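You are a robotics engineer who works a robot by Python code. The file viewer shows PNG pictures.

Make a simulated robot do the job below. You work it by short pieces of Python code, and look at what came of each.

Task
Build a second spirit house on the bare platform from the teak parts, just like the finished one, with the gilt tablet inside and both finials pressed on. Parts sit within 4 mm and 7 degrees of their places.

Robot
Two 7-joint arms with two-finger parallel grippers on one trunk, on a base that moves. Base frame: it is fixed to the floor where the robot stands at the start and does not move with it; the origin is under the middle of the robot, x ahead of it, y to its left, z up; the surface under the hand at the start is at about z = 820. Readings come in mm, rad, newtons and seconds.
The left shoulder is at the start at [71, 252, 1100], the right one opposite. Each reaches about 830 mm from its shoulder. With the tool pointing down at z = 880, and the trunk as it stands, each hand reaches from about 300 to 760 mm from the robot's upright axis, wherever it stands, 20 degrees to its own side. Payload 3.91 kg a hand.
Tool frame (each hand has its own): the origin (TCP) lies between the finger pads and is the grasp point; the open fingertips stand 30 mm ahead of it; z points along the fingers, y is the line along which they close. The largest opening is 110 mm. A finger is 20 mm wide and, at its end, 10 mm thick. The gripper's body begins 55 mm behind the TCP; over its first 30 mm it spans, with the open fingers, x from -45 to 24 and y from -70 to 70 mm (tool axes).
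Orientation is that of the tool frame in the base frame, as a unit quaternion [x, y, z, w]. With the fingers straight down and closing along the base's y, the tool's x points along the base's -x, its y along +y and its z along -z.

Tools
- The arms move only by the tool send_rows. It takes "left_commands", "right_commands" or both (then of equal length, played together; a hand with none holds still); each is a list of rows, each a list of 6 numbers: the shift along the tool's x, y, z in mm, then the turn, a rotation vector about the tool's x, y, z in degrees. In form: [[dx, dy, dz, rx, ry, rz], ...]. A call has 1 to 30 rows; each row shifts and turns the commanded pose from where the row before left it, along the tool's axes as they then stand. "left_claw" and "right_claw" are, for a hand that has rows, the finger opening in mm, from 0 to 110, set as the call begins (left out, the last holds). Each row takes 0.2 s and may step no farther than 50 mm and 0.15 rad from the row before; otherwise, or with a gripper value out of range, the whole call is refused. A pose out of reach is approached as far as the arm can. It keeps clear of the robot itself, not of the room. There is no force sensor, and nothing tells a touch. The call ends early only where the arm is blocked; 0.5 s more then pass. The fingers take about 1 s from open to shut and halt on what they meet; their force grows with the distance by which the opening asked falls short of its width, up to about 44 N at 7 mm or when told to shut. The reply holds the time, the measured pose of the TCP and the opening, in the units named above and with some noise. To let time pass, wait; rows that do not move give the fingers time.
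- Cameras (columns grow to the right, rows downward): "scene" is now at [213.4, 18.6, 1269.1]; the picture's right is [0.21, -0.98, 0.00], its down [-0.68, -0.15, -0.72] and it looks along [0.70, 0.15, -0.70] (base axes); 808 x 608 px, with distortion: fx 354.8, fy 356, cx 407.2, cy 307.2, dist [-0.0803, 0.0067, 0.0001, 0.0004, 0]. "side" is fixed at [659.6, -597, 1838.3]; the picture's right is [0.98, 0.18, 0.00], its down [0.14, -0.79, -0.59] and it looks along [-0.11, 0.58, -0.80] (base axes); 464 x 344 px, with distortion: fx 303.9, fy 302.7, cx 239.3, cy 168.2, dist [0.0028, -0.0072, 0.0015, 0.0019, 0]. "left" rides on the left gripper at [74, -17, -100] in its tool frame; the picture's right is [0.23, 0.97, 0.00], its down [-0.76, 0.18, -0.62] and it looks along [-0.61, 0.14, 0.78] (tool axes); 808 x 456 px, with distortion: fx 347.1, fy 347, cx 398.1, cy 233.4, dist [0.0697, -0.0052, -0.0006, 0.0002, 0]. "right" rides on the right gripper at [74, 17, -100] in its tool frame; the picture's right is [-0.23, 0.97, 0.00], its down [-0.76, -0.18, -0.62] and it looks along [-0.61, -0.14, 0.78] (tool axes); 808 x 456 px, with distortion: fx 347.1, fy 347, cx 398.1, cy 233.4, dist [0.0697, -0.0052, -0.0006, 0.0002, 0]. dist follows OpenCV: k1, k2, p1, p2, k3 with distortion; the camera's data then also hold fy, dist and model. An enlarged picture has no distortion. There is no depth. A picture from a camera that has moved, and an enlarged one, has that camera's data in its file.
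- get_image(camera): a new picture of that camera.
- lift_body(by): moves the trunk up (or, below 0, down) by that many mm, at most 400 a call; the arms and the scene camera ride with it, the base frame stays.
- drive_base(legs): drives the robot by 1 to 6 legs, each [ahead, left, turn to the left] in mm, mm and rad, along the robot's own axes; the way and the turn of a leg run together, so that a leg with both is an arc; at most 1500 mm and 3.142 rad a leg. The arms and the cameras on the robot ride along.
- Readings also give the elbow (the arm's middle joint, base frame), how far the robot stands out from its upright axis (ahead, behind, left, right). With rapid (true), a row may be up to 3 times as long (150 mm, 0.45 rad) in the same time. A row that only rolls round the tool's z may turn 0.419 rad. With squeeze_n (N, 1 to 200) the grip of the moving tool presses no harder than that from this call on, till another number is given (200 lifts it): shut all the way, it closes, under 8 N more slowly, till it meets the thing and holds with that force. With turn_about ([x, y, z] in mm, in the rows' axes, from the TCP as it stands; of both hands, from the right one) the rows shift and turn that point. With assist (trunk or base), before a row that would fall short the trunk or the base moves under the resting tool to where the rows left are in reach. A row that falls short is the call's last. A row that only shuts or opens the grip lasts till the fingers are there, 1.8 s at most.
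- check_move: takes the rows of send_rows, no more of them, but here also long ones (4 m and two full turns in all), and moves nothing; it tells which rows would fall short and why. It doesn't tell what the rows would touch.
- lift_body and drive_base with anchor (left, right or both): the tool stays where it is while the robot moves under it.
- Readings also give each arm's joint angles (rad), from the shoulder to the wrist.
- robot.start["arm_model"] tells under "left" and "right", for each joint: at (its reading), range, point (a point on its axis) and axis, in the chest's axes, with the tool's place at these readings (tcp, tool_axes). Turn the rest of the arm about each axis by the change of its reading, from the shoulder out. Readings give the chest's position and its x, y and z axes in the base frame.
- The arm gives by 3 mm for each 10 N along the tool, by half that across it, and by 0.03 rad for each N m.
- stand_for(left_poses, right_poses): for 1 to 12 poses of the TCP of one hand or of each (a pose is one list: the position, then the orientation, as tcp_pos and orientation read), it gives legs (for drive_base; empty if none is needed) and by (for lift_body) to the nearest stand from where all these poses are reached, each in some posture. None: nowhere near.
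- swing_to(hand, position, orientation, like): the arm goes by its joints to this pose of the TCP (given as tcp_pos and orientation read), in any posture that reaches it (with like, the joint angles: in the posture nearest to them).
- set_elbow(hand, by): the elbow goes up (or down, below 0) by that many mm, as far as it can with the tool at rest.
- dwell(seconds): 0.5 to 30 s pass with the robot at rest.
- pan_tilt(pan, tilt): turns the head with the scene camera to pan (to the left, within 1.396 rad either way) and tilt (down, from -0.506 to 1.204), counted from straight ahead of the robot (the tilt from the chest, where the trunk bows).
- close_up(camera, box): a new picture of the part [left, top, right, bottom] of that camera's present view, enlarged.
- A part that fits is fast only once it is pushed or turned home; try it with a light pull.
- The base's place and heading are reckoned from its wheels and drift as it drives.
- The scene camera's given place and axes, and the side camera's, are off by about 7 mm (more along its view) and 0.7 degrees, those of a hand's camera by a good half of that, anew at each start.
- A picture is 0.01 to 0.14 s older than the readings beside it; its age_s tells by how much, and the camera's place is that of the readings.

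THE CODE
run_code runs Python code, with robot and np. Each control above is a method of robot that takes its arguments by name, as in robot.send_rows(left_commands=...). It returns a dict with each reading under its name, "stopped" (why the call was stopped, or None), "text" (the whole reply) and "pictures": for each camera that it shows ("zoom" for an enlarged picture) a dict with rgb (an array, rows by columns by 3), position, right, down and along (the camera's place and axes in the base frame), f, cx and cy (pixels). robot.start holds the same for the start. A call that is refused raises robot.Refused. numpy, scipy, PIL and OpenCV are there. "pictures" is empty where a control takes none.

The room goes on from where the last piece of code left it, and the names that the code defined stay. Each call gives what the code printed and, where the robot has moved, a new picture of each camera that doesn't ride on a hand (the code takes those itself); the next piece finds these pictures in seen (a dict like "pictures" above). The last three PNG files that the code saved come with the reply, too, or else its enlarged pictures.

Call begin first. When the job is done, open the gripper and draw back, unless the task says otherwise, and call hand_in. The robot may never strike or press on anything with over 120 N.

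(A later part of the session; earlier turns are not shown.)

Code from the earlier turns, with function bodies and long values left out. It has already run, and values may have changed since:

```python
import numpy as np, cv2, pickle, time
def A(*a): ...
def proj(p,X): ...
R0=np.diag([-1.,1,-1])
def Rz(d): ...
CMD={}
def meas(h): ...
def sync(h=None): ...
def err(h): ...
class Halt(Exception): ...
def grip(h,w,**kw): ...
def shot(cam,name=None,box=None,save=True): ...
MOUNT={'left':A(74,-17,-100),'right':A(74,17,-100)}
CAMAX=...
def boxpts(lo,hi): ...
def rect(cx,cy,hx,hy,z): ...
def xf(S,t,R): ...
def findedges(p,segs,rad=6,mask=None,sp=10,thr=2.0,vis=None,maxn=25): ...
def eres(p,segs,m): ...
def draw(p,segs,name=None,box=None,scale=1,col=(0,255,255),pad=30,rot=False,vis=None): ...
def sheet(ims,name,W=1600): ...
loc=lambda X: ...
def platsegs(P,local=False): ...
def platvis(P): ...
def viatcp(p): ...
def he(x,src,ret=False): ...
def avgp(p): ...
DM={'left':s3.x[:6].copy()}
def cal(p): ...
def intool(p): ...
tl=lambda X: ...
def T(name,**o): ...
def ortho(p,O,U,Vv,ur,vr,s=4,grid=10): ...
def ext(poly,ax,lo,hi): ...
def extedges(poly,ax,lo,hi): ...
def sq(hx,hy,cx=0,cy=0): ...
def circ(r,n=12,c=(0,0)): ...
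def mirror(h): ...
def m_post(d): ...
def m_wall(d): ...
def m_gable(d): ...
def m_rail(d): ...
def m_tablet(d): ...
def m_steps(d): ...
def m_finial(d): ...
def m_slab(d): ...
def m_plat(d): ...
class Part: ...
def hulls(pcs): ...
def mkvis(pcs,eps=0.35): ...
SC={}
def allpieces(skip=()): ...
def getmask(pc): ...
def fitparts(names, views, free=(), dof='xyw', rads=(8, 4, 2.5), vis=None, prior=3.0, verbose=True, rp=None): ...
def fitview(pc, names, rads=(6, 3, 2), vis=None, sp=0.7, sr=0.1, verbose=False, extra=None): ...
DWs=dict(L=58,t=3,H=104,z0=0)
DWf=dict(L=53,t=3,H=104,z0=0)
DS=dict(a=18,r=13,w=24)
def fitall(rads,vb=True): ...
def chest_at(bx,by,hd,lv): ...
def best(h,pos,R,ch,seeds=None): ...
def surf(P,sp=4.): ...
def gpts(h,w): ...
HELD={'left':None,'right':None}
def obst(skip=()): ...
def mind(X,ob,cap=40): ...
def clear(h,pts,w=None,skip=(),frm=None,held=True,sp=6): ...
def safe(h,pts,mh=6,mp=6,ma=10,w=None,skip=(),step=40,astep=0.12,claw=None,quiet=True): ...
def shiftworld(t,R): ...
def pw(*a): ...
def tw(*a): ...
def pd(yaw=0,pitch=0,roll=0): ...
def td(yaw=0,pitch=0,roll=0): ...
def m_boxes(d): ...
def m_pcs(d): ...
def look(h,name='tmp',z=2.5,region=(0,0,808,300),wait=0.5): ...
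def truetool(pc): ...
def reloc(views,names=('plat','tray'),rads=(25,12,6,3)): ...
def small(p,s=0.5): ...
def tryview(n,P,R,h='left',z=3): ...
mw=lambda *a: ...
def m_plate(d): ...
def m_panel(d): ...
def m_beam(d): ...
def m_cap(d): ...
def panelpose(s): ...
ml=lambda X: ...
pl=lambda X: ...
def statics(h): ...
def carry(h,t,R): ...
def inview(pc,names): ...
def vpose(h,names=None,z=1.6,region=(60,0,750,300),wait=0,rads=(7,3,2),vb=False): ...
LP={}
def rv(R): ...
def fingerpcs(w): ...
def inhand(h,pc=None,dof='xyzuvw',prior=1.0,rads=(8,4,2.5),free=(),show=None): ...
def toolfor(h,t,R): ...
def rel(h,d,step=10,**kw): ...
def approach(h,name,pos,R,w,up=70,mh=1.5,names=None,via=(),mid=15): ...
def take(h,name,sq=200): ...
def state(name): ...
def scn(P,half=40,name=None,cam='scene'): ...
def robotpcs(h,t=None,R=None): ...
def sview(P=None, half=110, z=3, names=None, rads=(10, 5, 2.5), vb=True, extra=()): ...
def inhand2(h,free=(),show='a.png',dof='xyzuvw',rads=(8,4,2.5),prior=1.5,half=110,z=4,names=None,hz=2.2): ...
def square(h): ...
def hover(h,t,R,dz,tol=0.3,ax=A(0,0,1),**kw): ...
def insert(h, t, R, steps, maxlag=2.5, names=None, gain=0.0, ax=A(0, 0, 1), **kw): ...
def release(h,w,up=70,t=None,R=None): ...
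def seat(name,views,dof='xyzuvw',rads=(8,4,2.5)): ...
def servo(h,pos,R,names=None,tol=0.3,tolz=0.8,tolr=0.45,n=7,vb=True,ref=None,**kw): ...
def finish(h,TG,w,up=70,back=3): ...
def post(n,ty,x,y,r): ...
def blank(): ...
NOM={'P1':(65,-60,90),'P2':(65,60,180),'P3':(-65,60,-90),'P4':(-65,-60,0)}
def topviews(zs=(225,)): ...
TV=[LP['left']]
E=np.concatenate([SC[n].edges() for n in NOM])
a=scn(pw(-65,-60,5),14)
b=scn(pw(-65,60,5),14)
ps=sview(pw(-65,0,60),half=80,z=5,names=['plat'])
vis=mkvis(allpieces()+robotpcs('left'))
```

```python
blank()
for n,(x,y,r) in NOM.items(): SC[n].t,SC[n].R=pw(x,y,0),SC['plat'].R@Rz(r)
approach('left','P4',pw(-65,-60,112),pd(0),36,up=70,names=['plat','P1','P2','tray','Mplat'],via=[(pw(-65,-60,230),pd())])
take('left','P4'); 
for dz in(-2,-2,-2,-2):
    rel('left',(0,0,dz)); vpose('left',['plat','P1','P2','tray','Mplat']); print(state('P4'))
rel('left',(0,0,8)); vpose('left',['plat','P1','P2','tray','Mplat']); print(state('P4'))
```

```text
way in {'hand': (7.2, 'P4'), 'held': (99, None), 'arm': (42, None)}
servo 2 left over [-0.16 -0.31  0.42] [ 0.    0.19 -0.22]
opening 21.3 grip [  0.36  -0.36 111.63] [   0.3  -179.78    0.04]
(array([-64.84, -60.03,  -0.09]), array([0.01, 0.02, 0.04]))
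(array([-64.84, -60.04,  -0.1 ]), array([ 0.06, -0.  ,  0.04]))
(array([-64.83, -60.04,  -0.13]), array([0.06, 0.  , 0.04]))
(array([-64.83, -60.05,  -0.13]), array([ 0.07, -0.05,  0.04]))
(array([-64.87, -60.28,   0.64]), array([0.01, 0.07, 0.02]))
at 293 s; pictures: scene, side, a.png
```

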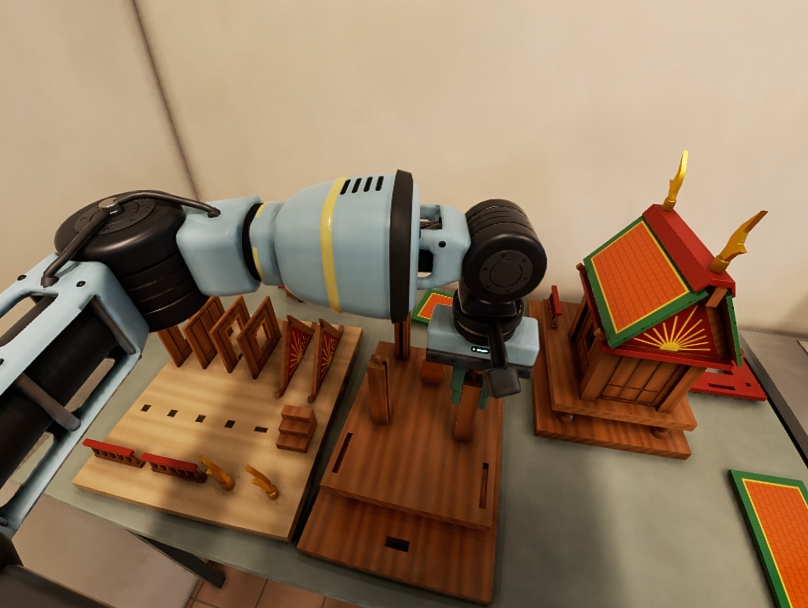

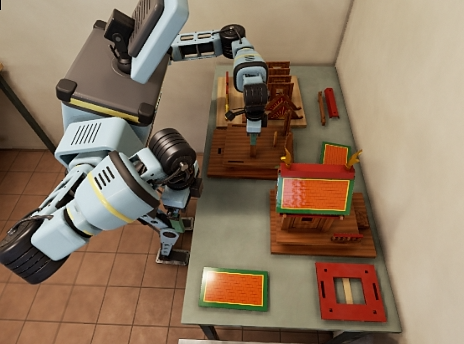

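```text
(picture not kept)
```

```python
rel('left',(0,0,-1.5)); release('left',36,100,pw(-65,-60,0),SC['plat'].R@Rz(0))
RT=SC['tray'].R; ex,ey,ez=RT.T
safe('left',[(tw(300,20,235),td(90,25))],claw=110); t,R,a=vpose('left',z=2.5,region=(0,0,808,300))
ps=sview(SC['W2'].t+[0,0,60],half=80,z=5)
ims=[ortho(a,tw(300,162,0),ex,ez,(-70,70),(-5,115),3),ortho(ps,tw(300,162,0),ex,ez,(-70,70),(-5,115),3),ortho(ps,tw(300,217,0),ex,ez,(-70,70),(-5,115),3),ortho(ps,tw(300,272,0),ex,ez,(-70,70),(-5,115),3)]
sheet(ims,'a.png',1800)
```

```text
left opening 36.3 err [ 2.56 -1.91  0.63] [ 0.03 -0.29  0.09] left joints allow a turn about the tool's z of: [4.363, -1.571]
view [ 1.33  1.01  0.59 -0.1   0.13 -0.06] n 777 med 0.19 in 0.98
at 299 s; pictures: scene, side, a.png
```

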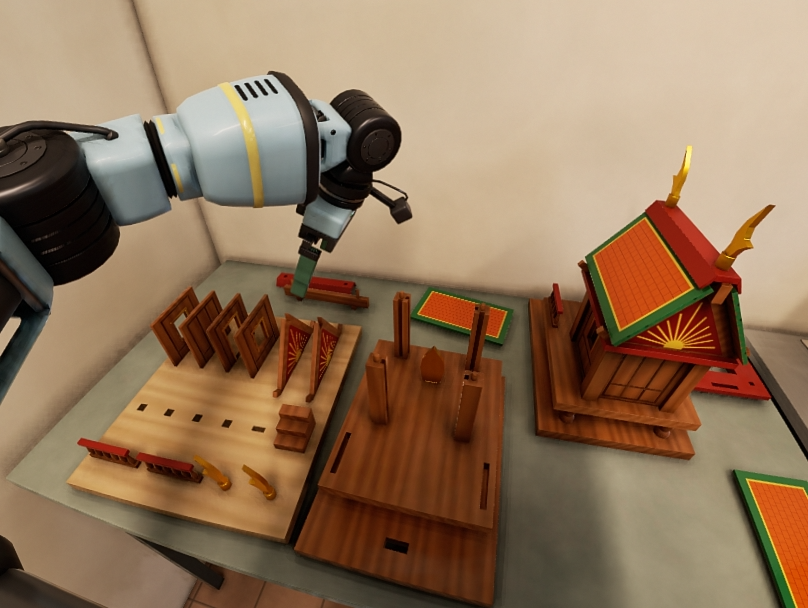

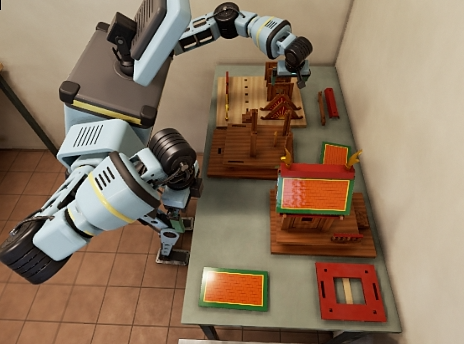

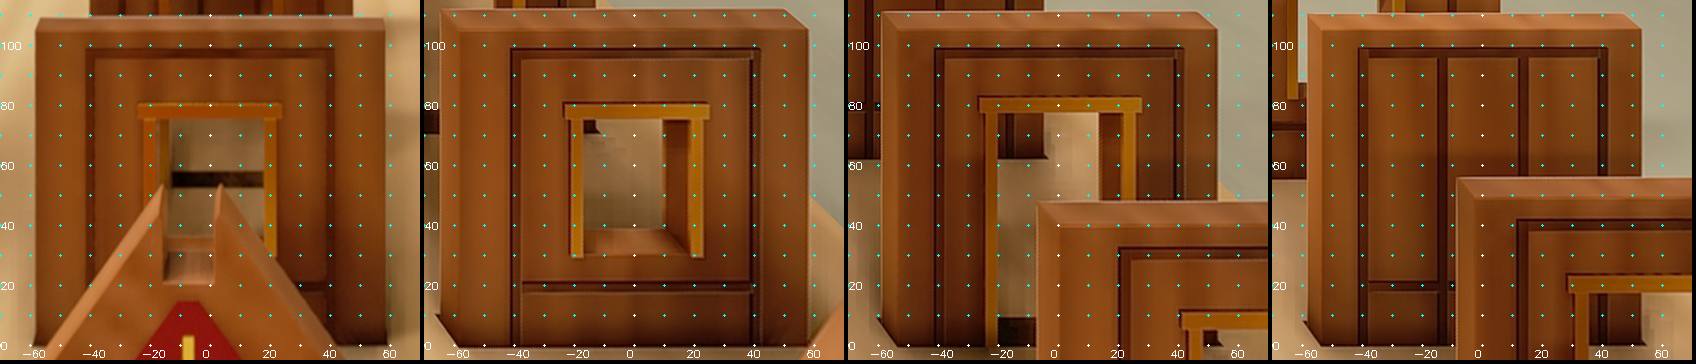

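```python
blank()
approach('left','W3',SC['W3'].t+[0,0,106],td(0),24,up=70,via=[(tw(270,150,250),td(20)),(tw(300,275,220),td(0))])
take('left','W3'); rel('left',(0,0,25),step=6); print(err('left')); rel('left',(0,0,150),step=25)
DWf['z0']=-18
safe('left',[(tw(300,275,335),td(0)),(pw(20,120,285),pd(-45)),(pw(65,0,285),pd(-90))],quiet=False)
pc,ps=inhand2('left',free=['z0'],half=90,rads=(12,8,4,2.5))
z=scn(SC['W3'].t,50,'b.png')
```

```text
way in {'hand': (8.9, 'W3'), 'held': (99, None), 'arm': (42, None)}
servo 7 left over [-0.07 -0.83 -0.04] [-0.02  0.1  -0.22]
opening 5.0 grip [  0.26  -0.67 106.  ] [   0.05 -179.99   -0.  ]
(array([ 3.  , -0.65,  0.84]), array([-0.29,  0.1 ,  0.1 ]))
left [ 691.2  235.6 1184.2] [ 2.92 -1.83  0.37] [ 0.25 -0.07  0.13] {'hand': (40, None), 'held': (24.8, 'P2'), 'arm': (42, None)}
view [ 0.66  0.17 -0.25 -0.07  0.08  0.03] n 447 med 0.36 in 0.81
view [ 0.46 -0.86  1.33  0.05  0.02  0.  ] n 321 med 0.24 in 0.90
['W3'] n 228 med 0.27 in 0.86 {'z0': -16.74} sd [0.06 0.07 0.09 0.04 0.05 0.11]
in hand [ -0.8    0.94 106.66] change [-1.06  1.61  0.65] [-0.34 -0.34 -0.02]
at 319 s; pictures: scene, side, a.png, b.png
```

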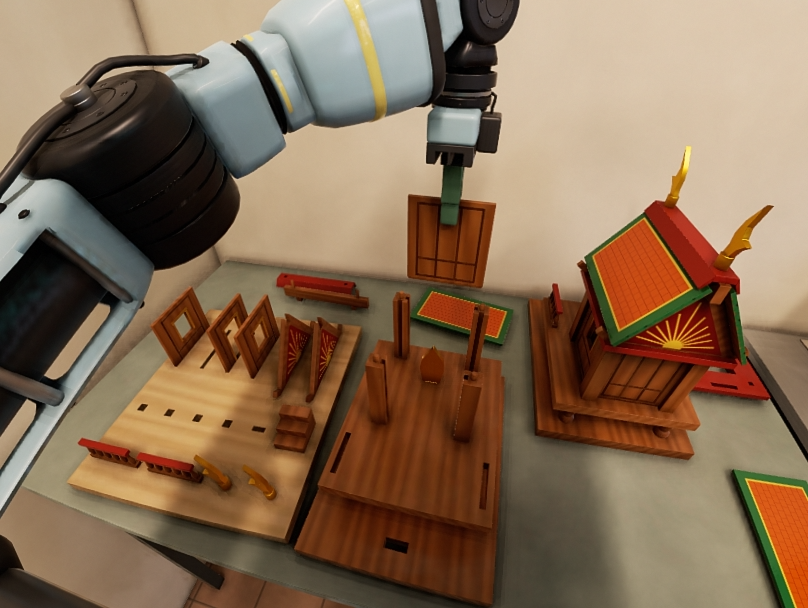

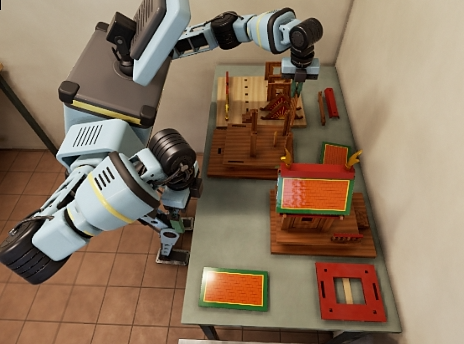

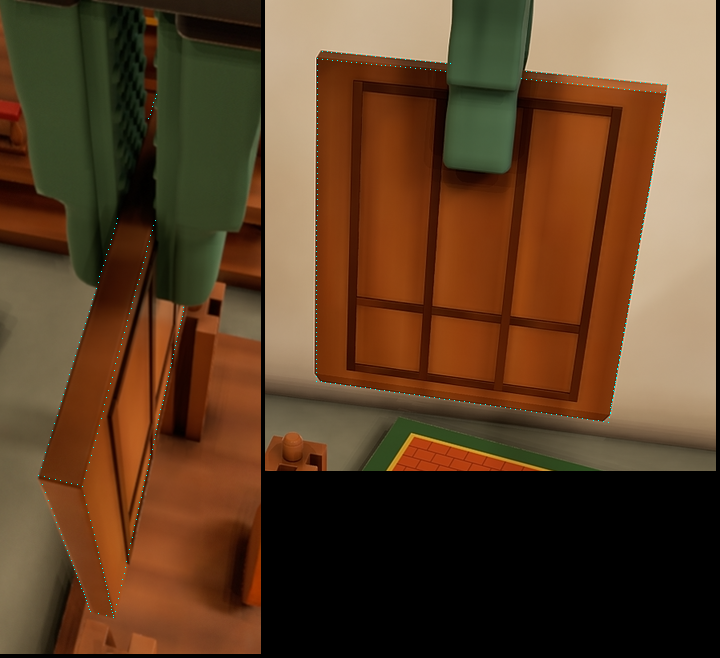

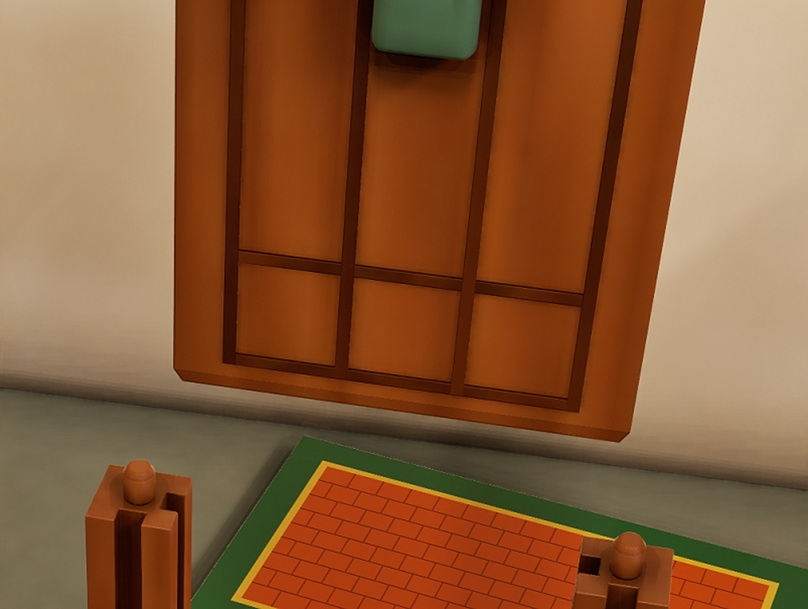

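```python
DWf['z0']=DWs['z0']=-17.6
HN=['plat','P1','P2','P3','P4','T']
TG=(pw(65,0,17.6),SC['plat'].R@Rz(-90))
hover('left',*TG,140,tol=0.7,names=HN); hover('left',*TG,128,tol=0.3,names=HN,tolr=0.3)
ok=insert('left',*TG,[124,121,117,112],names=HN,maxlag=2); print(ok)
z=scn(pw(65,0,125),45,'a.png')
```

```text
servo 2 left over [-0.5  -0.58 -0.09] [ 0.01  0.35 -0.31]
servo 1 left over [ 0.28 -0.1   0.63] [ 0.2  -0.14  0.26]
  z 124.0 off [ -0.24   0.72 124.92] lag 0.9 tilt [0.13 0.19 0.12]
  z 121.0 off [ -1.22   0.28 124.36] lag 3.4 tilt [-0.02  0.05  0.07]
False
at 324 s; pictures: scene, side, a.png
```

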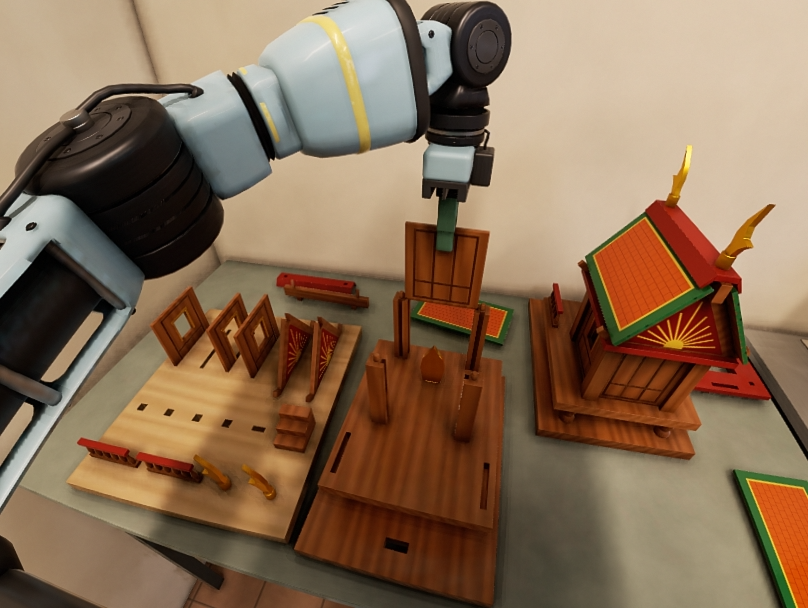

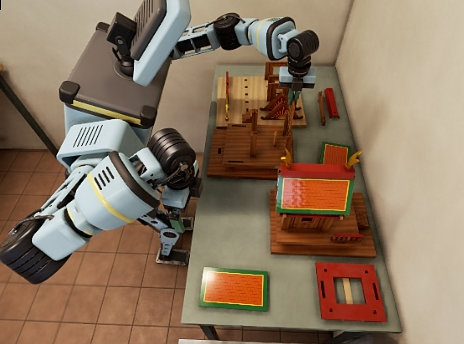

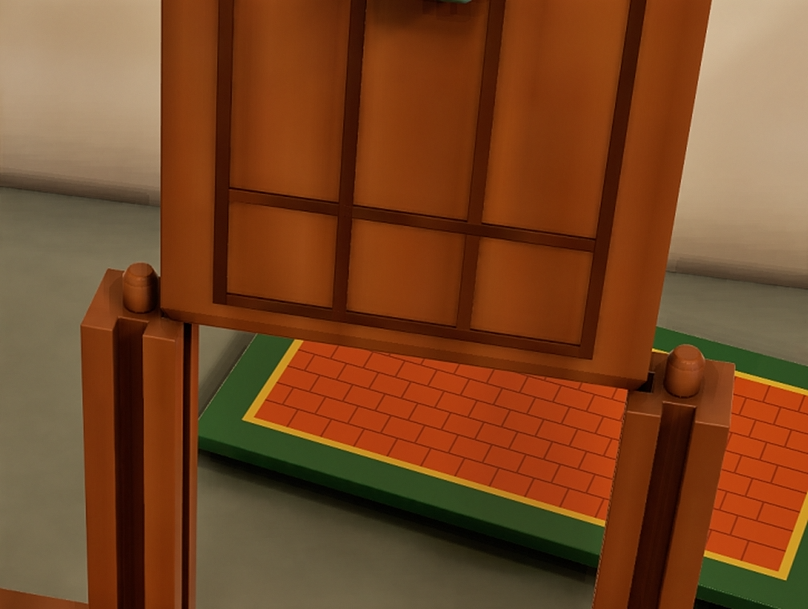

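```python
def zoomat(h,X,half=25,pc=None):
    p=cal(shot(h)); u,v=proj(p,X)[0]; hw=half*808/456
    l=np.clip(u-hw,0,808-2*hw); t=np.clip(v-half,0,456-2*half)
    return shot(h,box=[l,t,l+2*hw,t+2*half])
a=zoomat('left',pw(65,52,125),38); b=scn(pw(65,52,125),12); c=scn(pw(65,-52,125),12)
sheet([a['rgb'][::-1,::-1][:,150:650],b['rgb'][50:550,150:650],c['rgb'][50:550,150:650]],'a.png',1700)
rel('left',(0,0,5)); vpose('left',HN); print(state('W3'))
```

```text
(array([ 64.22,  -0.48, 144.28]), array([ -0.2 ,   0.09, -89.92]))
at 324 s; pictures: scene, side, a.png
```

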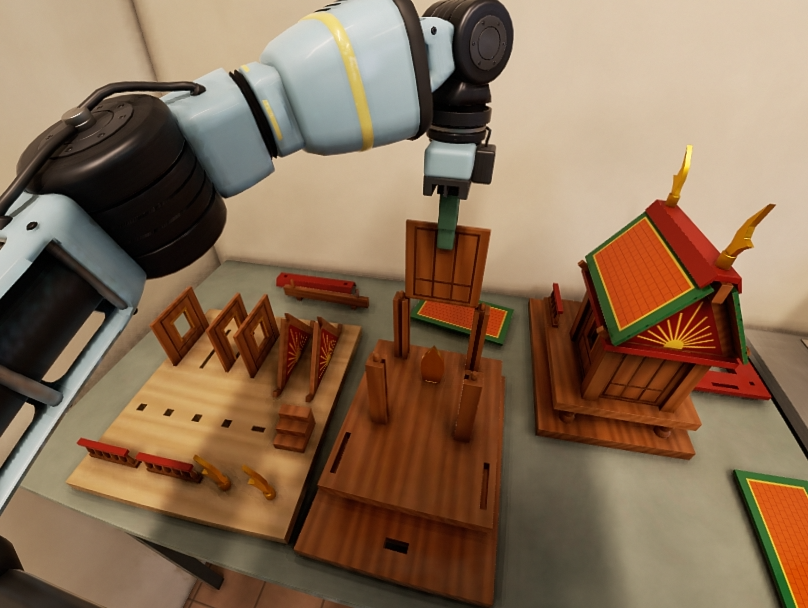

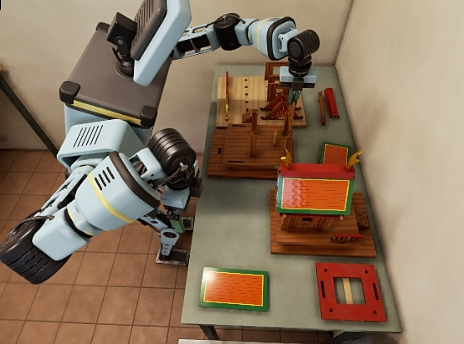

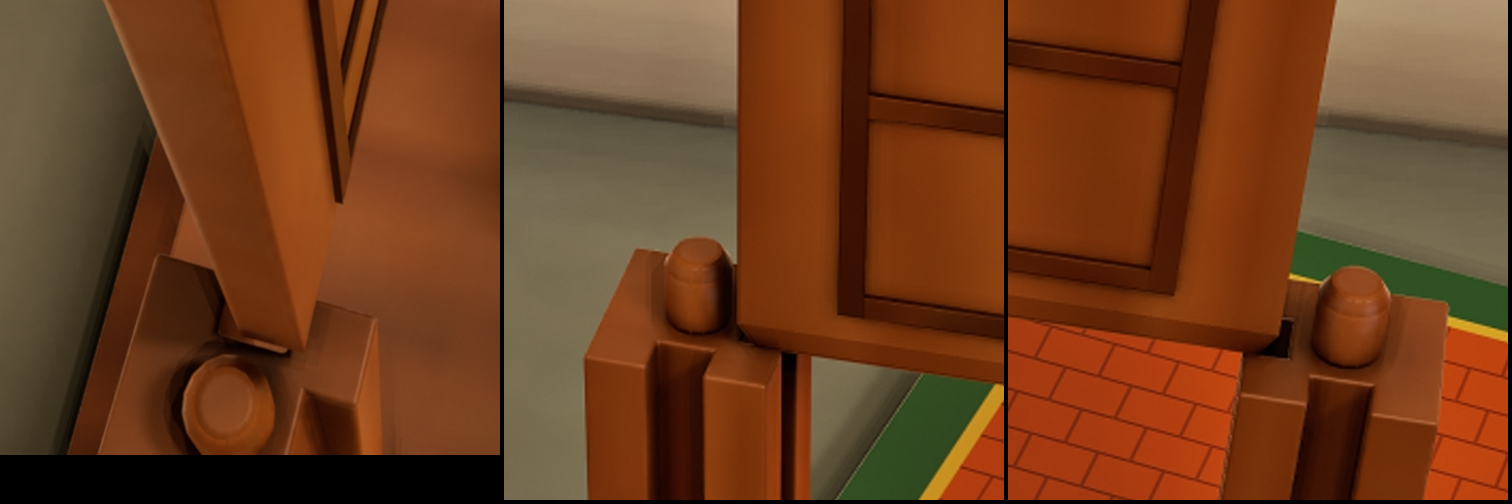

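```python
TG=(pw(65.3,0,17.6),SC['plat'].R@Rz(-90))
servo('left',*toolfor('left',TG[0]+[0,0,126.5],TG[1]),names=HN,tol=0.3)
ok=insert('left',*TG,[123.5,121,118,113],names=HN,maxlag=2.5,gain=0.5); print(ok)
a=zoomat('left',pw(65,52,125),38); b=scn(pw(65,52,125),12); c=scn(pw(65,-52,125),12)
sheet([a['rgb'][::-1,::-1][:,150:650],b['rgb'][50:550,150:650],c['rgb'][50:550,150:650]],'a.png',1700)
```

```text
servo 7 left over [0.27 0.06 0.2 ] [-0.25  0.29 -0.07]
  z 123.5 off [ -0.17  -0.39 123.33] lag -0.2 tilt [ 0.19 -0.29  0.07]
  z 121.0 off [ -0.08  -0.49 121.21] lag 0.2 tilt [ 0.2  -0.3   0.06]
  z 118.0 off [ -0.2    0.19 117.92] lag -0.1 tilt [ 0.22 -0.32  0.05]
  z 113.0 off [  0.08  -0.01 112.8 ] lag -0.2 tilt [ 0.17 -0.29  0.15]
True
at 329 s; pictures: scene, side, a.png
```

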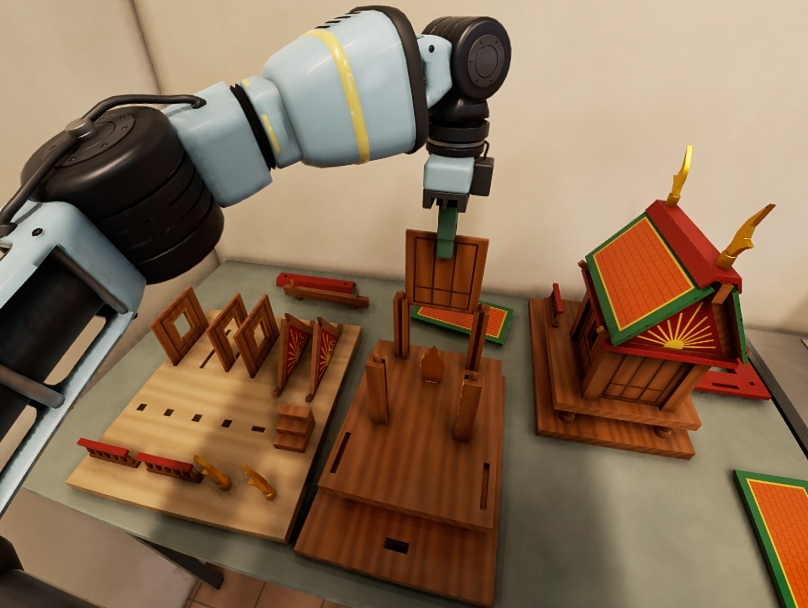

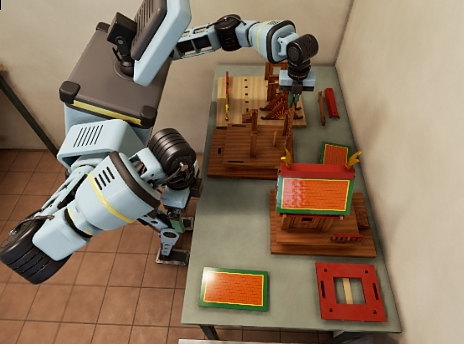

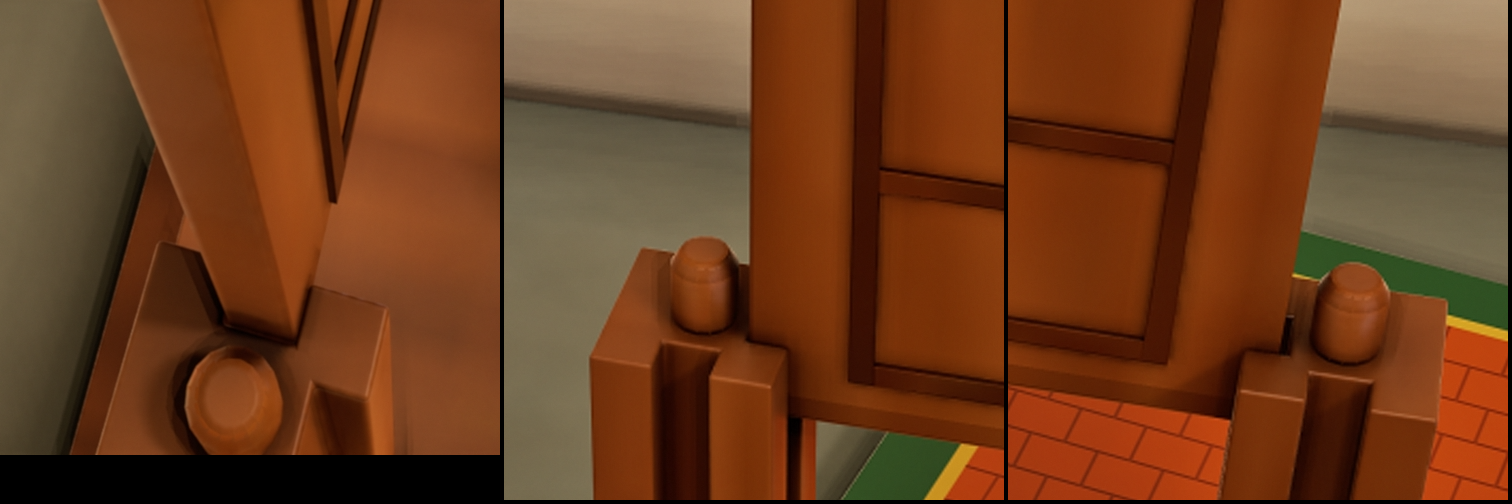

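```python
blank(); TG=(pw(65,-0.2,17.6),SC['plat'].R@Rz(-90))
ok=insert('left',*TG,[103,90,75,60,45,30,15,5,0,-3],names=['plat','T','P1','P2','P3','P4','tray','Mplat'],maxlag=3.5,gain=0.3); print(ok,state('W3'))
```

```text
z 103.0 off [  0.36   0.14 103.45] lag 0.5 tilt [ 0.18 -0.32  0.07]
  z 90.0 off [ 0.73  0.02 91.23] lag 1.2 tilt [ 0.16 -0.31  0.05]
  z 75.0 off [ 0.56  0.23 75.4 ] lag 0.4 tilt [ 0.16 -0.35  0.08]
  z 60.0 off [ 0.5  -0.15 60.65] lag 0.7 tilt [ 0.13 -0.33  0.08]
  z 45.0 off [ 0.44 -0.47 45.1 ] lag 0.1 tilt [ 0.26 -0.4   0.04]
  z 30.0 off [-0.01  0.1  30.23] lag 0.2 tilt [ 0.2  -0.55  0.02]
  z 15.0 off [ 0.3  -0.16 14.93] lag -0.1 tilt [ 0.18 -0.41  0.01]
  z 5.0 off [ 0.39 -0.19  5.29] lag 0.3 tilt [ 0.21 -0.44  0.08]
  z 0.0 off [ 0.54 -0.23  1.33] lag 1.3 tilt [ 0.24 -0.49  0.11]
  z -3.0 off [ 0.62 -0.34 -0.51] lag 2.5 tilt [ 0.12 -0.47  0.09]
True (array([65.62, -0.54, 17.09]), array([  0.47,   0.12, -89.91]))
at 339 s; pictures: scene, side, a.png
```

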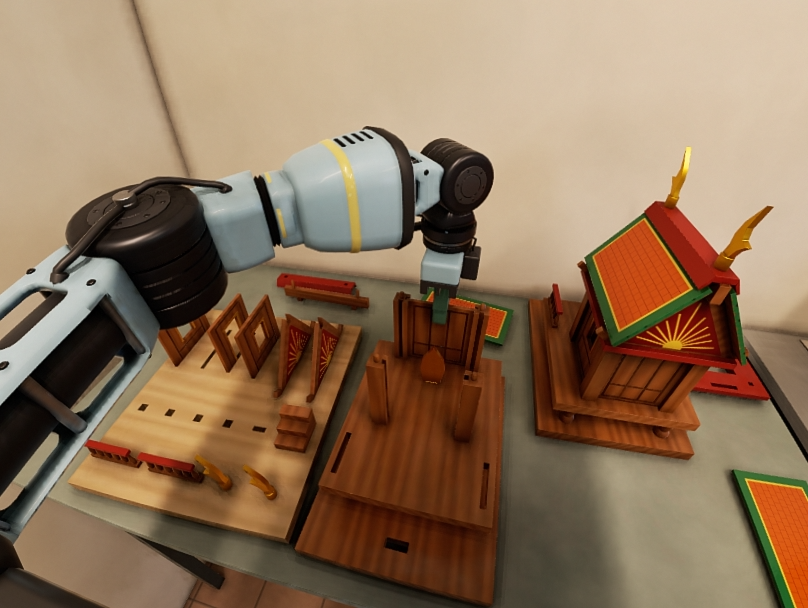

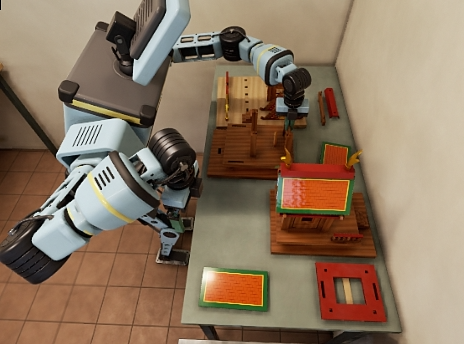

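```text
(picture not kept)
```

```python
DWf['z0']=DWs['z0']=-17.3
finish('left',(pw(65,0,17.3),SC['plat'].R@Rz(-90)),24,75,back=2.5)
def wall(n,x,y,r):
    p=CMD['left'][0]; ty=((SC[n].t-SC['tray'].t)@SC['tray'].R)[1]
    approach('left',n,SC[n].t+[0,0,106],td(0),24,up=70,via=[(A(p[0],p[1],pw(0,0,215)[2]),CMD['left'][1]),(tw(300,ty,240),td(0))])
    take('left',n); rel('left',(0,0,25),step=6); e=err('left')[0]; print(e)
    if e[2]<-4: raise Halt('held back')
    rel('left',(0,0,150),step=25)
    safe('left',[(tw(300,ty,335),td(0)),(pw(x,y+100,285),pd(r/2)),(pw(x,y,285),pd(r))])
    inhand2('left',half=90,show='a.png')
    TG=(pw(x,y,17.3),SC['plat'].R@Rz(r))
    hover('left',*TG,138,tol=0.7,names=HN)
    for k in range(3):
        hover('left',*TG,127,tol=0.3,names=HN,tolr=0.35)
        if insert('left',*TG,[124,121,117,112],names=HN,maxlag=2.5,gain=0.5): break
        if state(n)[0][2]-17.3<120: break
        rel('left',(0,0,6))
    else: raise Halt('not in')
    insert('left',*TG,[100,80,60,40,20,6,0,-3],names=HN+['tray','Mplat'],maxlag=3.5,gain=0.3)
    if state(n)[0][2]>17.3+1.5: raise Halt('not seated')
    finish('left',TG,24,75,back=2.5)
wall('W1',0,-60,0)
```

```text
left opening 24.3 err [4.34 0.5  1.34] [-0.01 -0.16  0.24] left joints allow a turn about the tool's z of: [2.269, -3.665]
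way in {'hand': (9.0, 'W1'), 'held': (99, None), 'arm': (42, None)}
servo 1 left over [-0.04  0.12 -0.48] [-0.04 -0.13 -0.35]
opening 5.0 grip [  0.61  -0.14 105.9 ] [   0.39 -179.68   -0.26]
[ 3.19 -1.07  1.75]
view [ 0.25  0.67  0.83  0.01 -0.08  0.02] n 1197 med 0.49 in 0.80
view [-0.33 -0.07  0.98 -0.01 -0.04 -0.01] n 795 med 0.29 in 0.91
['W1'] n 207 med 0.24 in 0.72 {} sd [0.09 0.06 0.18 0.04 0.06 0.05]
in hand [  0.02   0.47 106.34] change [-0.59  0.61  0.45] [-0.21 -0.06 -0.18]
servo 1 left over [-0.25 -0.13  0.43] [-0.2   0.07 -0.22]
servo 7 left over [-0.06 -0.44 -0.47] [0.26 0.25 0.29]
  z 124.0 off [ -0.72   0.04 124.33] lag 0.3 tilt [-0.29 -0.19 -0.2 ]
  z 121.0 off [  0.43   0.21 121.21] lag 0.2 tilt [-0.26 -0.16 -0.18]
  z 117.0 off [ -0.84   0.14 117.16] lag 0.2 tilt [-0.27 -0.22 -0.28]
  z 112.0 off [ -0.42   0.44 111.25] lag -0.8 tilt [-0.28 -0.17 -0.31]
  z 100.0 off [ 0.8   0.22 99.87] lag -0.1 tilt [-0.23 -0.09 -0.11]
  z 80.0 off [ 0.53  0.15 78.52] lag -1.5 tilt [-0.19 -0.03 -0.14]
  z 60.0 off [ 0.91 -0.17 60.18] lag 0.2 tilt [-0.25 -0.06 -0.14]
  z 40.0 off [ 0.56  0.15 40.18] lag 0.2 tilt [-0.24 -0.11 -0.17]
  z 20.0 off [ 0.19 -0.54 19.21] lag -0.8 tilt [-0.19 -0.12 -0.12]
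  z 6.0 off [ 0.24 -0.22  6.13] lag 0.1 tilt [-0.31 -0.08 -0.2 ]
  z 0.0 off [ 0.47 -0.52 -0.25] lag -0.3 tilt [-0.19 -0.11 -0.13]
  z -3.0 off [ 0.46 -0.54 -0.27] lag 2.7 tilt [-0.2  -0.06 -0.14]
left opening 24.0 err [3.5  0.67 1.11] [-0.03 -0.31  0.08] left joints allow a turn about the tool's z of: [4.014, -1.92]
at 380 s; pictures: scene, side, a.png
```

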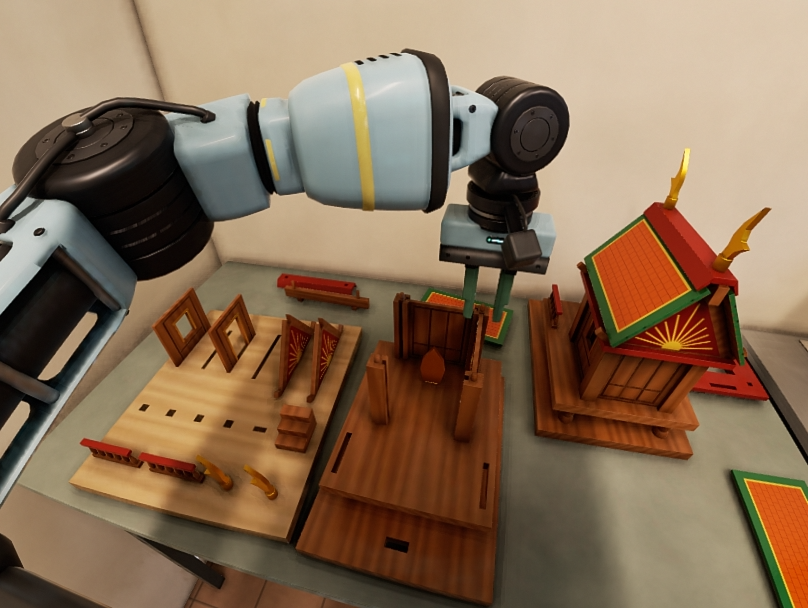

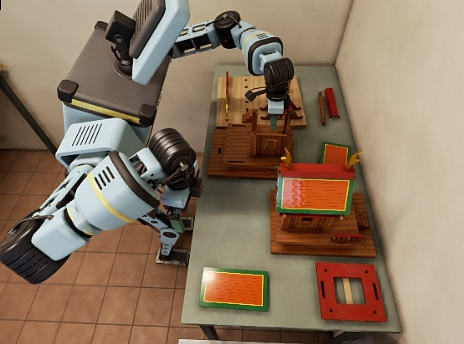

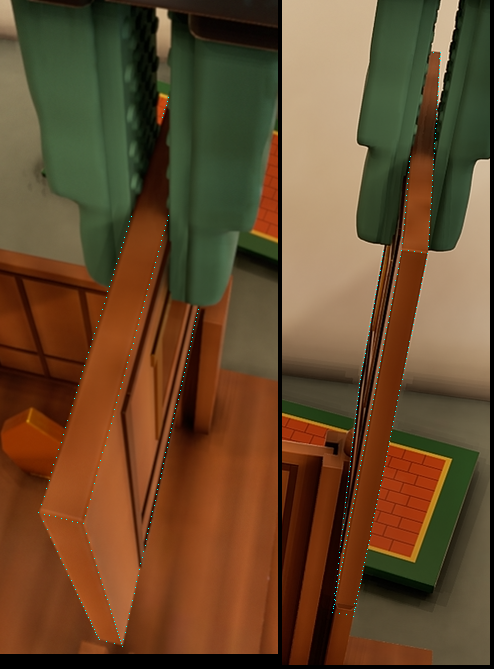

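```python
def release(h,w,up=70,t=None,R=None):
    n=HELD[h][0]; grip(h,w); HELD[h]=None
    if t is not None: SC[n].t,SC[n].R=np.array(t),np.array(R)
    ax=-CMD[h][1][:,2]; rel(h,ax*up,step=15); sync(h)
sync('left')
wall('W4',0,60,0)
wall('W2',-65,0,-90)
```

```text
way in {'hand': (9.0, 'W4'), 'held': (99, None), 'arm': (42, None)}
servo 1 left over [ 0.39  0.21 -0.1 ] [-0.21 -0.06  0.11]
opening 4.8 grip [ -0.45  -0.2  106.04] [ -0.47 179.99   0.22]
[-1.49  0.01  2.65]
view [ 0.24  1.46 -0.13 -0.02  0.01 -0.02] n 968 med 0.40 in 0.81
view [ 1.01 -0.62  0.85  0.04  0.1  -0.04] n 582 med 0.24 in 0.88
['W4'] n 191 med 0.91 in 0.53 {} sd [0.07 0.07 0.24 0.04 0.04 0.08]
in hand [ -0.63   0.84 106.56] change [-0.18  1.03  0.52] [-0.29 -0.24 -0.47]
servo 2 left over [-0.49  0.69  0.25] [0.13 0.06 0.28]
servo 2 left over [ 0.16 -0.15  0.31] [ 0.09  0.04 -0.17]
  z 124.0 off [ -0.44   0.22 124.62] lag 0.6 tilt [-0.16 -0.07  0.21]
  z 121.0 off [  0.1    0.25 121.97] lag 1.0 tilt [-0.12  0.03  0.21]
  z 117.0 off [ -0.23   0.59 117.86] lag 0.9 tilt [-0.13 -0.11  0.3 ]
  z 112.0 off [  0.07   0.75 112.4 ] lag 0.4 tilt [-0.16 -0.02  0.25]
  z 100.0 off [ -0.85  -0.06 100.29] lag 0.3 tilt [-0.12 -0.11  0.29]
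  z 80.0 off [ 0.12 -0.05 80.6 ] lag 0.6 tilt [-0.1  -0.1   0.28]
  z 60.0 off [-1.52 -0.8  60.49] lag 0.5 tilt [ 0.14 -0.1   0.28]
  z 40.0 off [ 0.47  0.3  40.63] lag 0.6 tilt [-0.13 -0.02  0.23]
  z 20.0 off [ 0.4  -0.2  19.98] lag -0.0 tilt [ 0.1  -0.03  0.25]
  z 6.0 off [-0.43  0.38  7.06] lag 1.1 tilt [-0.15 -0.11  0.27]
  z 0.0 off [-0.51  0.38  0.99] lag 1.0 tilt [-0.04  0.05  0.15]
  z -3.0 off [-0.31  0.11  0.2 ] lag 3.2 tilt [0.13 0.06 0.13]
left opening 24.2 err [-0.47  0.06  0.66] [0.02 0.15 0.31] left joints allow a turn about the tool's z of: [4.014, -1.92]
way in {'hand': (8.9, 'W2'), 'held': (99, None), 'arm': (42, None)}
servo 1 left over [0.33 0.35 0.13] [-0.05 -0.08 -0.06]
opening 5.0 grip [ -0.21   0.27 105.79] [  0.05 179.92   0.14]
[-0.04  0.72  1.14]
view [ 0.83 -0.16 -0.27 -0.02  0.05 -0.1 ] n 716 med 0.42 in 0.80
view [ 0.23 -0.1   0.47  0.01  0.02 -0.02] n 670 med 0.28 in 0.89
['W2'] n 220 med 0.78 in 0.68 {} sd [0.08 0.1  0.11 0.06 0.06 0.14]
in hand [ -1.74   0.38 106.38] change [-1.53  0.11  0.59] [-0.35 -0.62  0.57]
servo 0 left over [-0.44 -0.39  0.43] [-0.18  0.16 -0.  ]
servo 0 left over [ 0.1  -0.16  0.52] [ 0.22 -0.11  0.05]
  z 124.0 off [  0.23  -0.96 123.72] lag -0.3 tilt [0.16 0.23 0.06]
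  z 121.0 off [  0.02  -0.08 121.58] lag 0.6 tilt [-0.13  0.1  -0.03]
  z 117.0 off [  0.05  -0.05 117.57] lag 0.6 tilt [-0.11  0.06 -0.01]
  z 112.0 off [  0.09  -0.19 112.62] lag 0.6 tilt [-0.08  0.09 -0.  ]
  z 100.0 off [-0.9   0.27 99.39] lag -0.6 tilt [-0.13  0.03 -0.01]
  z 80.0 off [-0.03  0.58 79.63] lag -0.4 tilt [-0.09  0.04 -0.04]
  z 60.0 off [-0.06 -0.43 60.01] lag 0.0 tilt [-0.07  0.2  -0.16]
  z 40.0 off [ 0.    0.12 40.54] lag 0.5 tilt [ 0.05  0.19 -0.04]
  z 20.0 off [-0.17 -0.33 21.29] lag 1.3 tilt [ 0.05  0.11 -0.07]
  z 6.0 off [-0.13 -0.17  7.08] lag 1.1 tilt [-0.08  0.04 -0.09]
  z 0.0 off [-0.31 -0.23  1.67] lag 1.7 tilt [-0.11 -0.04  0.03]
  z -3.0 off [-0.35 -0.12  0.52] lag 3.5 tilt [-0.29 -0.03  0.02]
left opening 24.1 err [-0.88  0.46  0.74] [ 0.11 -0.19 -0.19] left joints allow a turn about the tool's z of: [2.618, -3.316]
at 452 s; pictures: scene, side, a.png
```

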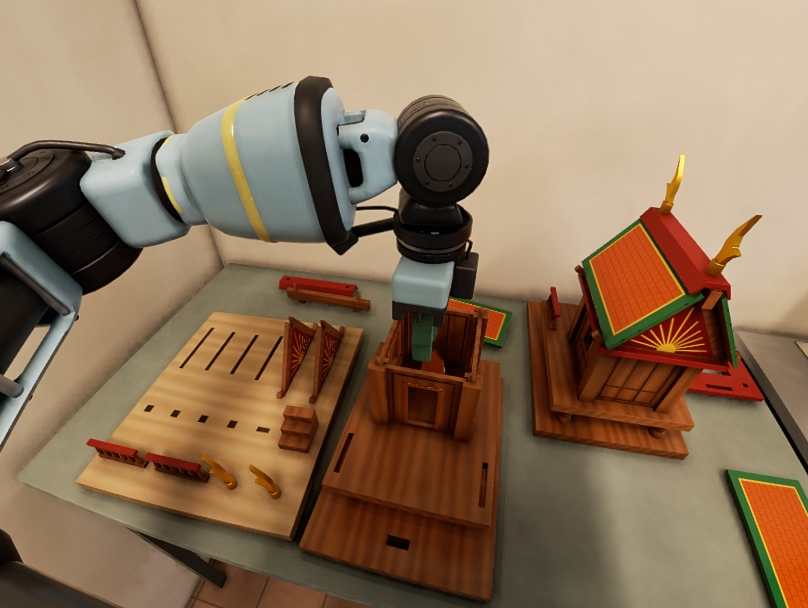

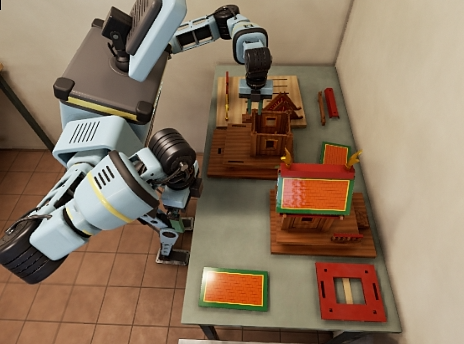

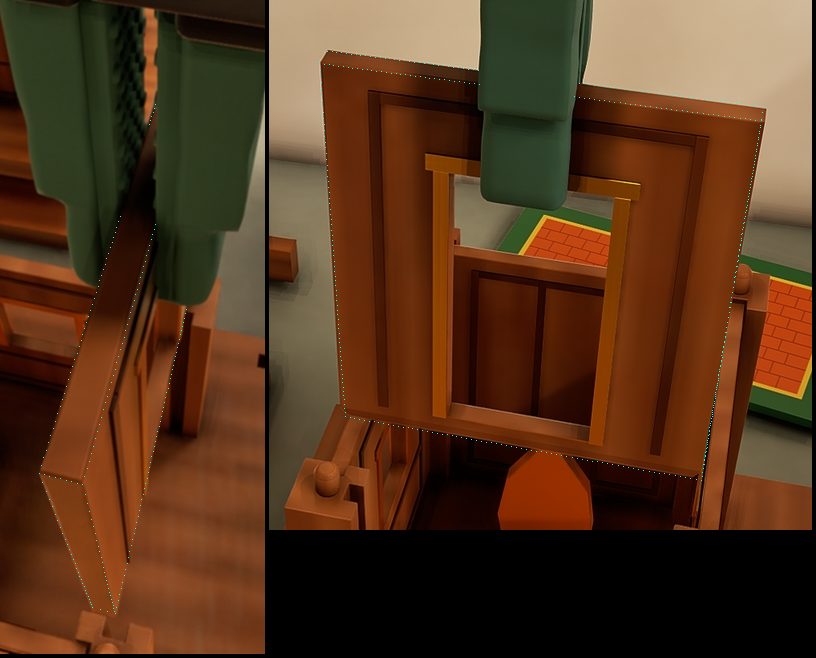

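```python
blank(); p=CMD['left'][0]
approach('left','S',SC['S'].t+[0,0,37],td(0),64,up=70,via=[(A(p[0],p[1],pw(0,0,225)[2]),CMD['left'][1]),(tw(145,40,240),td(0))])
take('left','S'); rel('left',(0,0,22),step=6); print(err('left')); rel('left',(0,0,90),step=20)
t,R,pc=vpose('left',z=2.2); ps=sview(tw(145,40,40),half=60,z=6)
sheet([ortho(ps,tw(145,40,0),ex,ey,(-40,40),(-30,30),5),ps['rgb'][::2,::2]],'a.png')
```

```text
way in {'hand': (7.0, 'tray'), 'held': (99, None), 'arm': (42, None)}
servo 7 left over [ 0.01 -0.38 -0.22] [-0.74 -0.98 -0.43]
opening 47.8 grip [-0.84  0.46 38.12] [ -0.69 179.53   1.62]
(array([1.03, 0.14, 1.98]), array([ 0.12, -0.  ,  0.01]))
view [ 0.91 -0.58 -0.42  0.02  0.06 -0.1 ] n 235 med 0.14 in 0.95
at 471 s; pictures: scene, side, a.png
```

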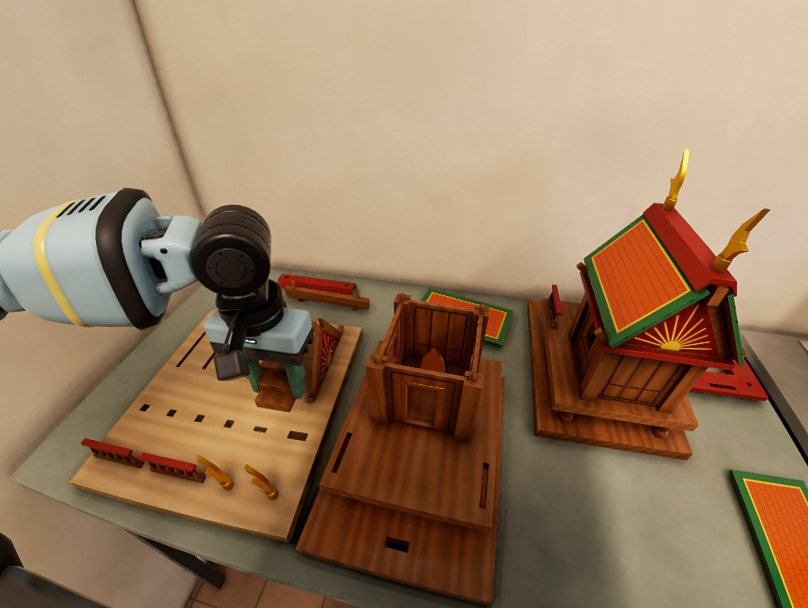

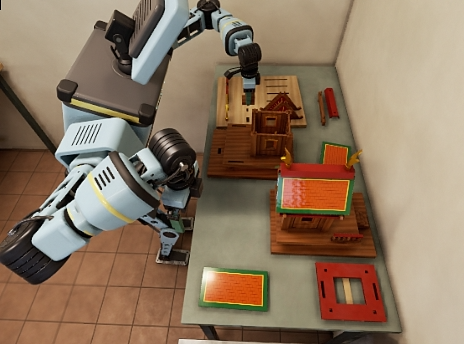

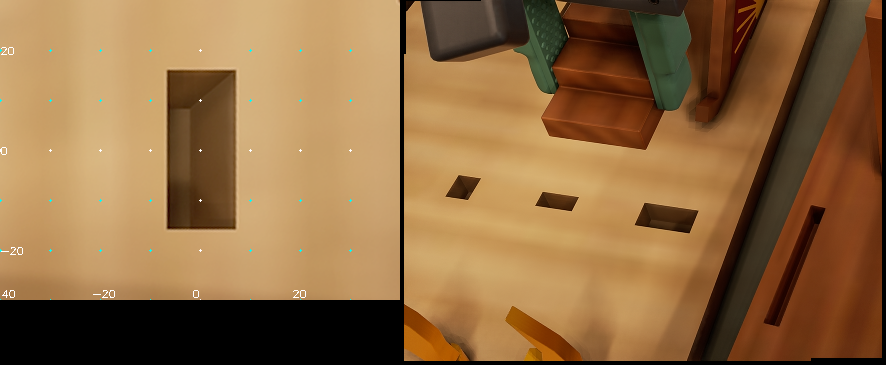

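```python
DS.update(ten=14,tw=6,tl=15); print(CMD['left'][0],rv(CMD['left'][1]@td().T),rv(meas('left')[1]@td().T)); sync('left')
safe('left',[(tw(130,40,170),td()),(pw(-215,100,110),pd()),(pw(-215,0,110),pd()),(pw(-212,0,50),pd())],quiet=False)
pc,ps=inhand2('left',half=70,z=5,rads=(12,8,4,2.5),names=['plat','tray','P3','P4'])
print(rv(HELD['left'][2]@R0.T))
```

```text
[504.27 409.06 991.92] [0.85 0.68 0.42] [0.97 0.67 0.44]
left [414.5 207.  949.8] [1.2  2.98 0.97] [-0.01  0.23  0.07] {'hand': (22.0, 'plat'), 'held': (11.6, 'plat'), 'arm': (42, None)}
view [-0.53  0.77  0.51 -0.24 -0.1   0.06] n 124 med 0.39 in 0.77
view [-0.18  0.3   0.47 -0.04 -0.02 -0.04] n 72 med 0.23 in 0.99
['S'] n 231 med 0.36 in 0.77 {} sd [0.05 0.06 0.18 0.15 0.23 0.12]
in hand [ 0.59 -0.43 34.57] change [ 1.43 -0.9  -3.55] [ 0.17 -1.19  0.11]
[ 1.2  -1.64  0.57]
at 475 s; pictures: scene, side, a.png
```

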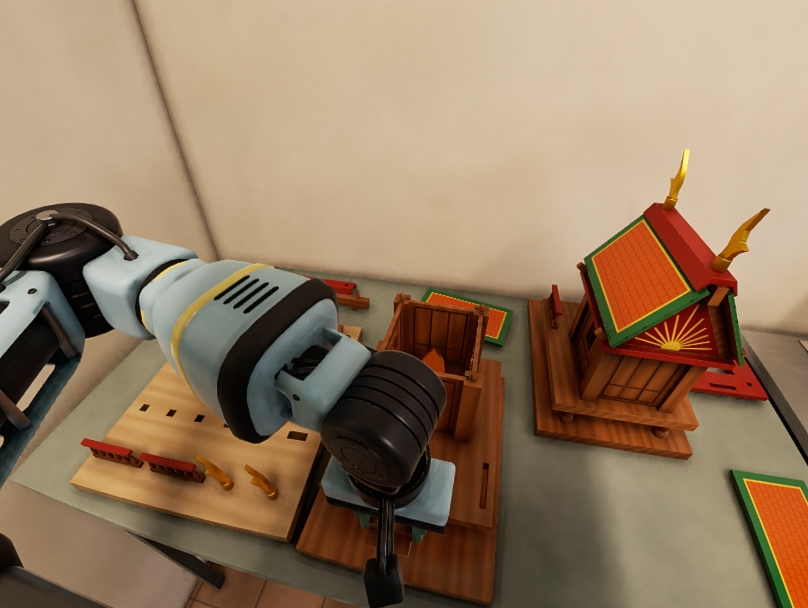

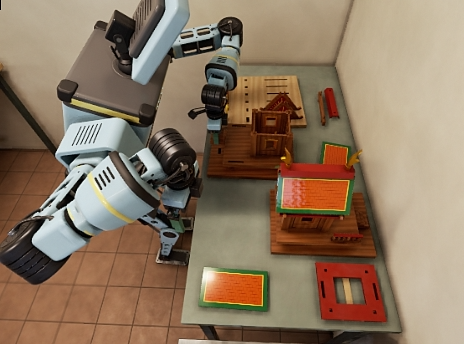

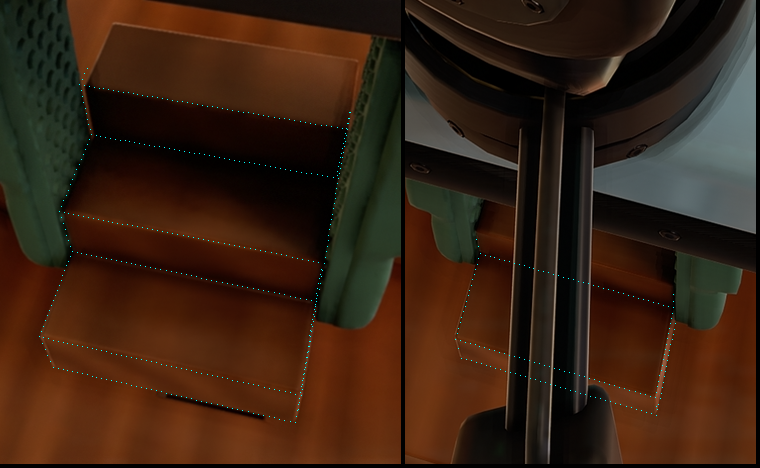

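```python
lib13=r'''
def gmask(p,pc,w=None):
    m=np.ones(p['rgb'].shape[:2],np.uint8); m[p['rgb'].sum(2)<3]=0
    if p['cam'] in MOUNT:
        h=p['cam']; q=intool(p) if h in DM else None; w=(p['state'][h+'_opening'] if w is None else w)/2
        if q is None: q=dict(p); q['position']=MOUNT[h]; q['right'],q['down'],q['along']=CAMAX[h]
        B=[boxpts((-45,-80,-75),(24.5,80,-54.5))]
        for s in(1,-1): B+=[boxpts((-10,s*(w+.3),0),(10,s*(w+11.5),29.5)),boxpts((-10.5,s*(w+.3),-60),(10.5,s*(w+20),8))]
        for b in B: cv2.fillConvexPoly(m,cv2.convexHull(np.clip(proj(q,b),-2e4,2e4).astype(np.int32)),0)
    return cv2.erode(m,np.ones((5,5),np.uint8))
def m_tray(d):
    pcs,E=m_slab(d); return pcs,np.concatenate([E]+[rect(*r,0) for r in d['slots']])
'''
open('lib13.py','w').write(lib13); exec(lib13)
SC['tray'].f=m_tray
SC['tray'].d['slots']=[(145,y,6.8,6.8) for y in(162,218,274,330)]+[(145,105,3.8,10.8),(145,40,6.8,15.8),(300,165,59.2,3.8),(300,330,59.2,3.8),(300,220,54.2,3.8),(300,275,54.2,3.8)]
pc=look('left',z=4,region=(270,60,530,320)); inhand('left',pc,rads=(5,3,2),prior=3,show='a.png'); print(rv(HELD['left'][2]@R0.T))
```

```text
n 218 med 0.30 in 0.89 {} sd [0.04 0.04 0.13 0.1  0.15 0.07]
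in hand [ 0.74 -0.76 33.82] change [ 0.16 -0.33 -0.75] [ 0.6  -0.65  0.25]
[ 1.8  -2.3   0.82]
at 476 s; pictures: scene, side, a.png
```

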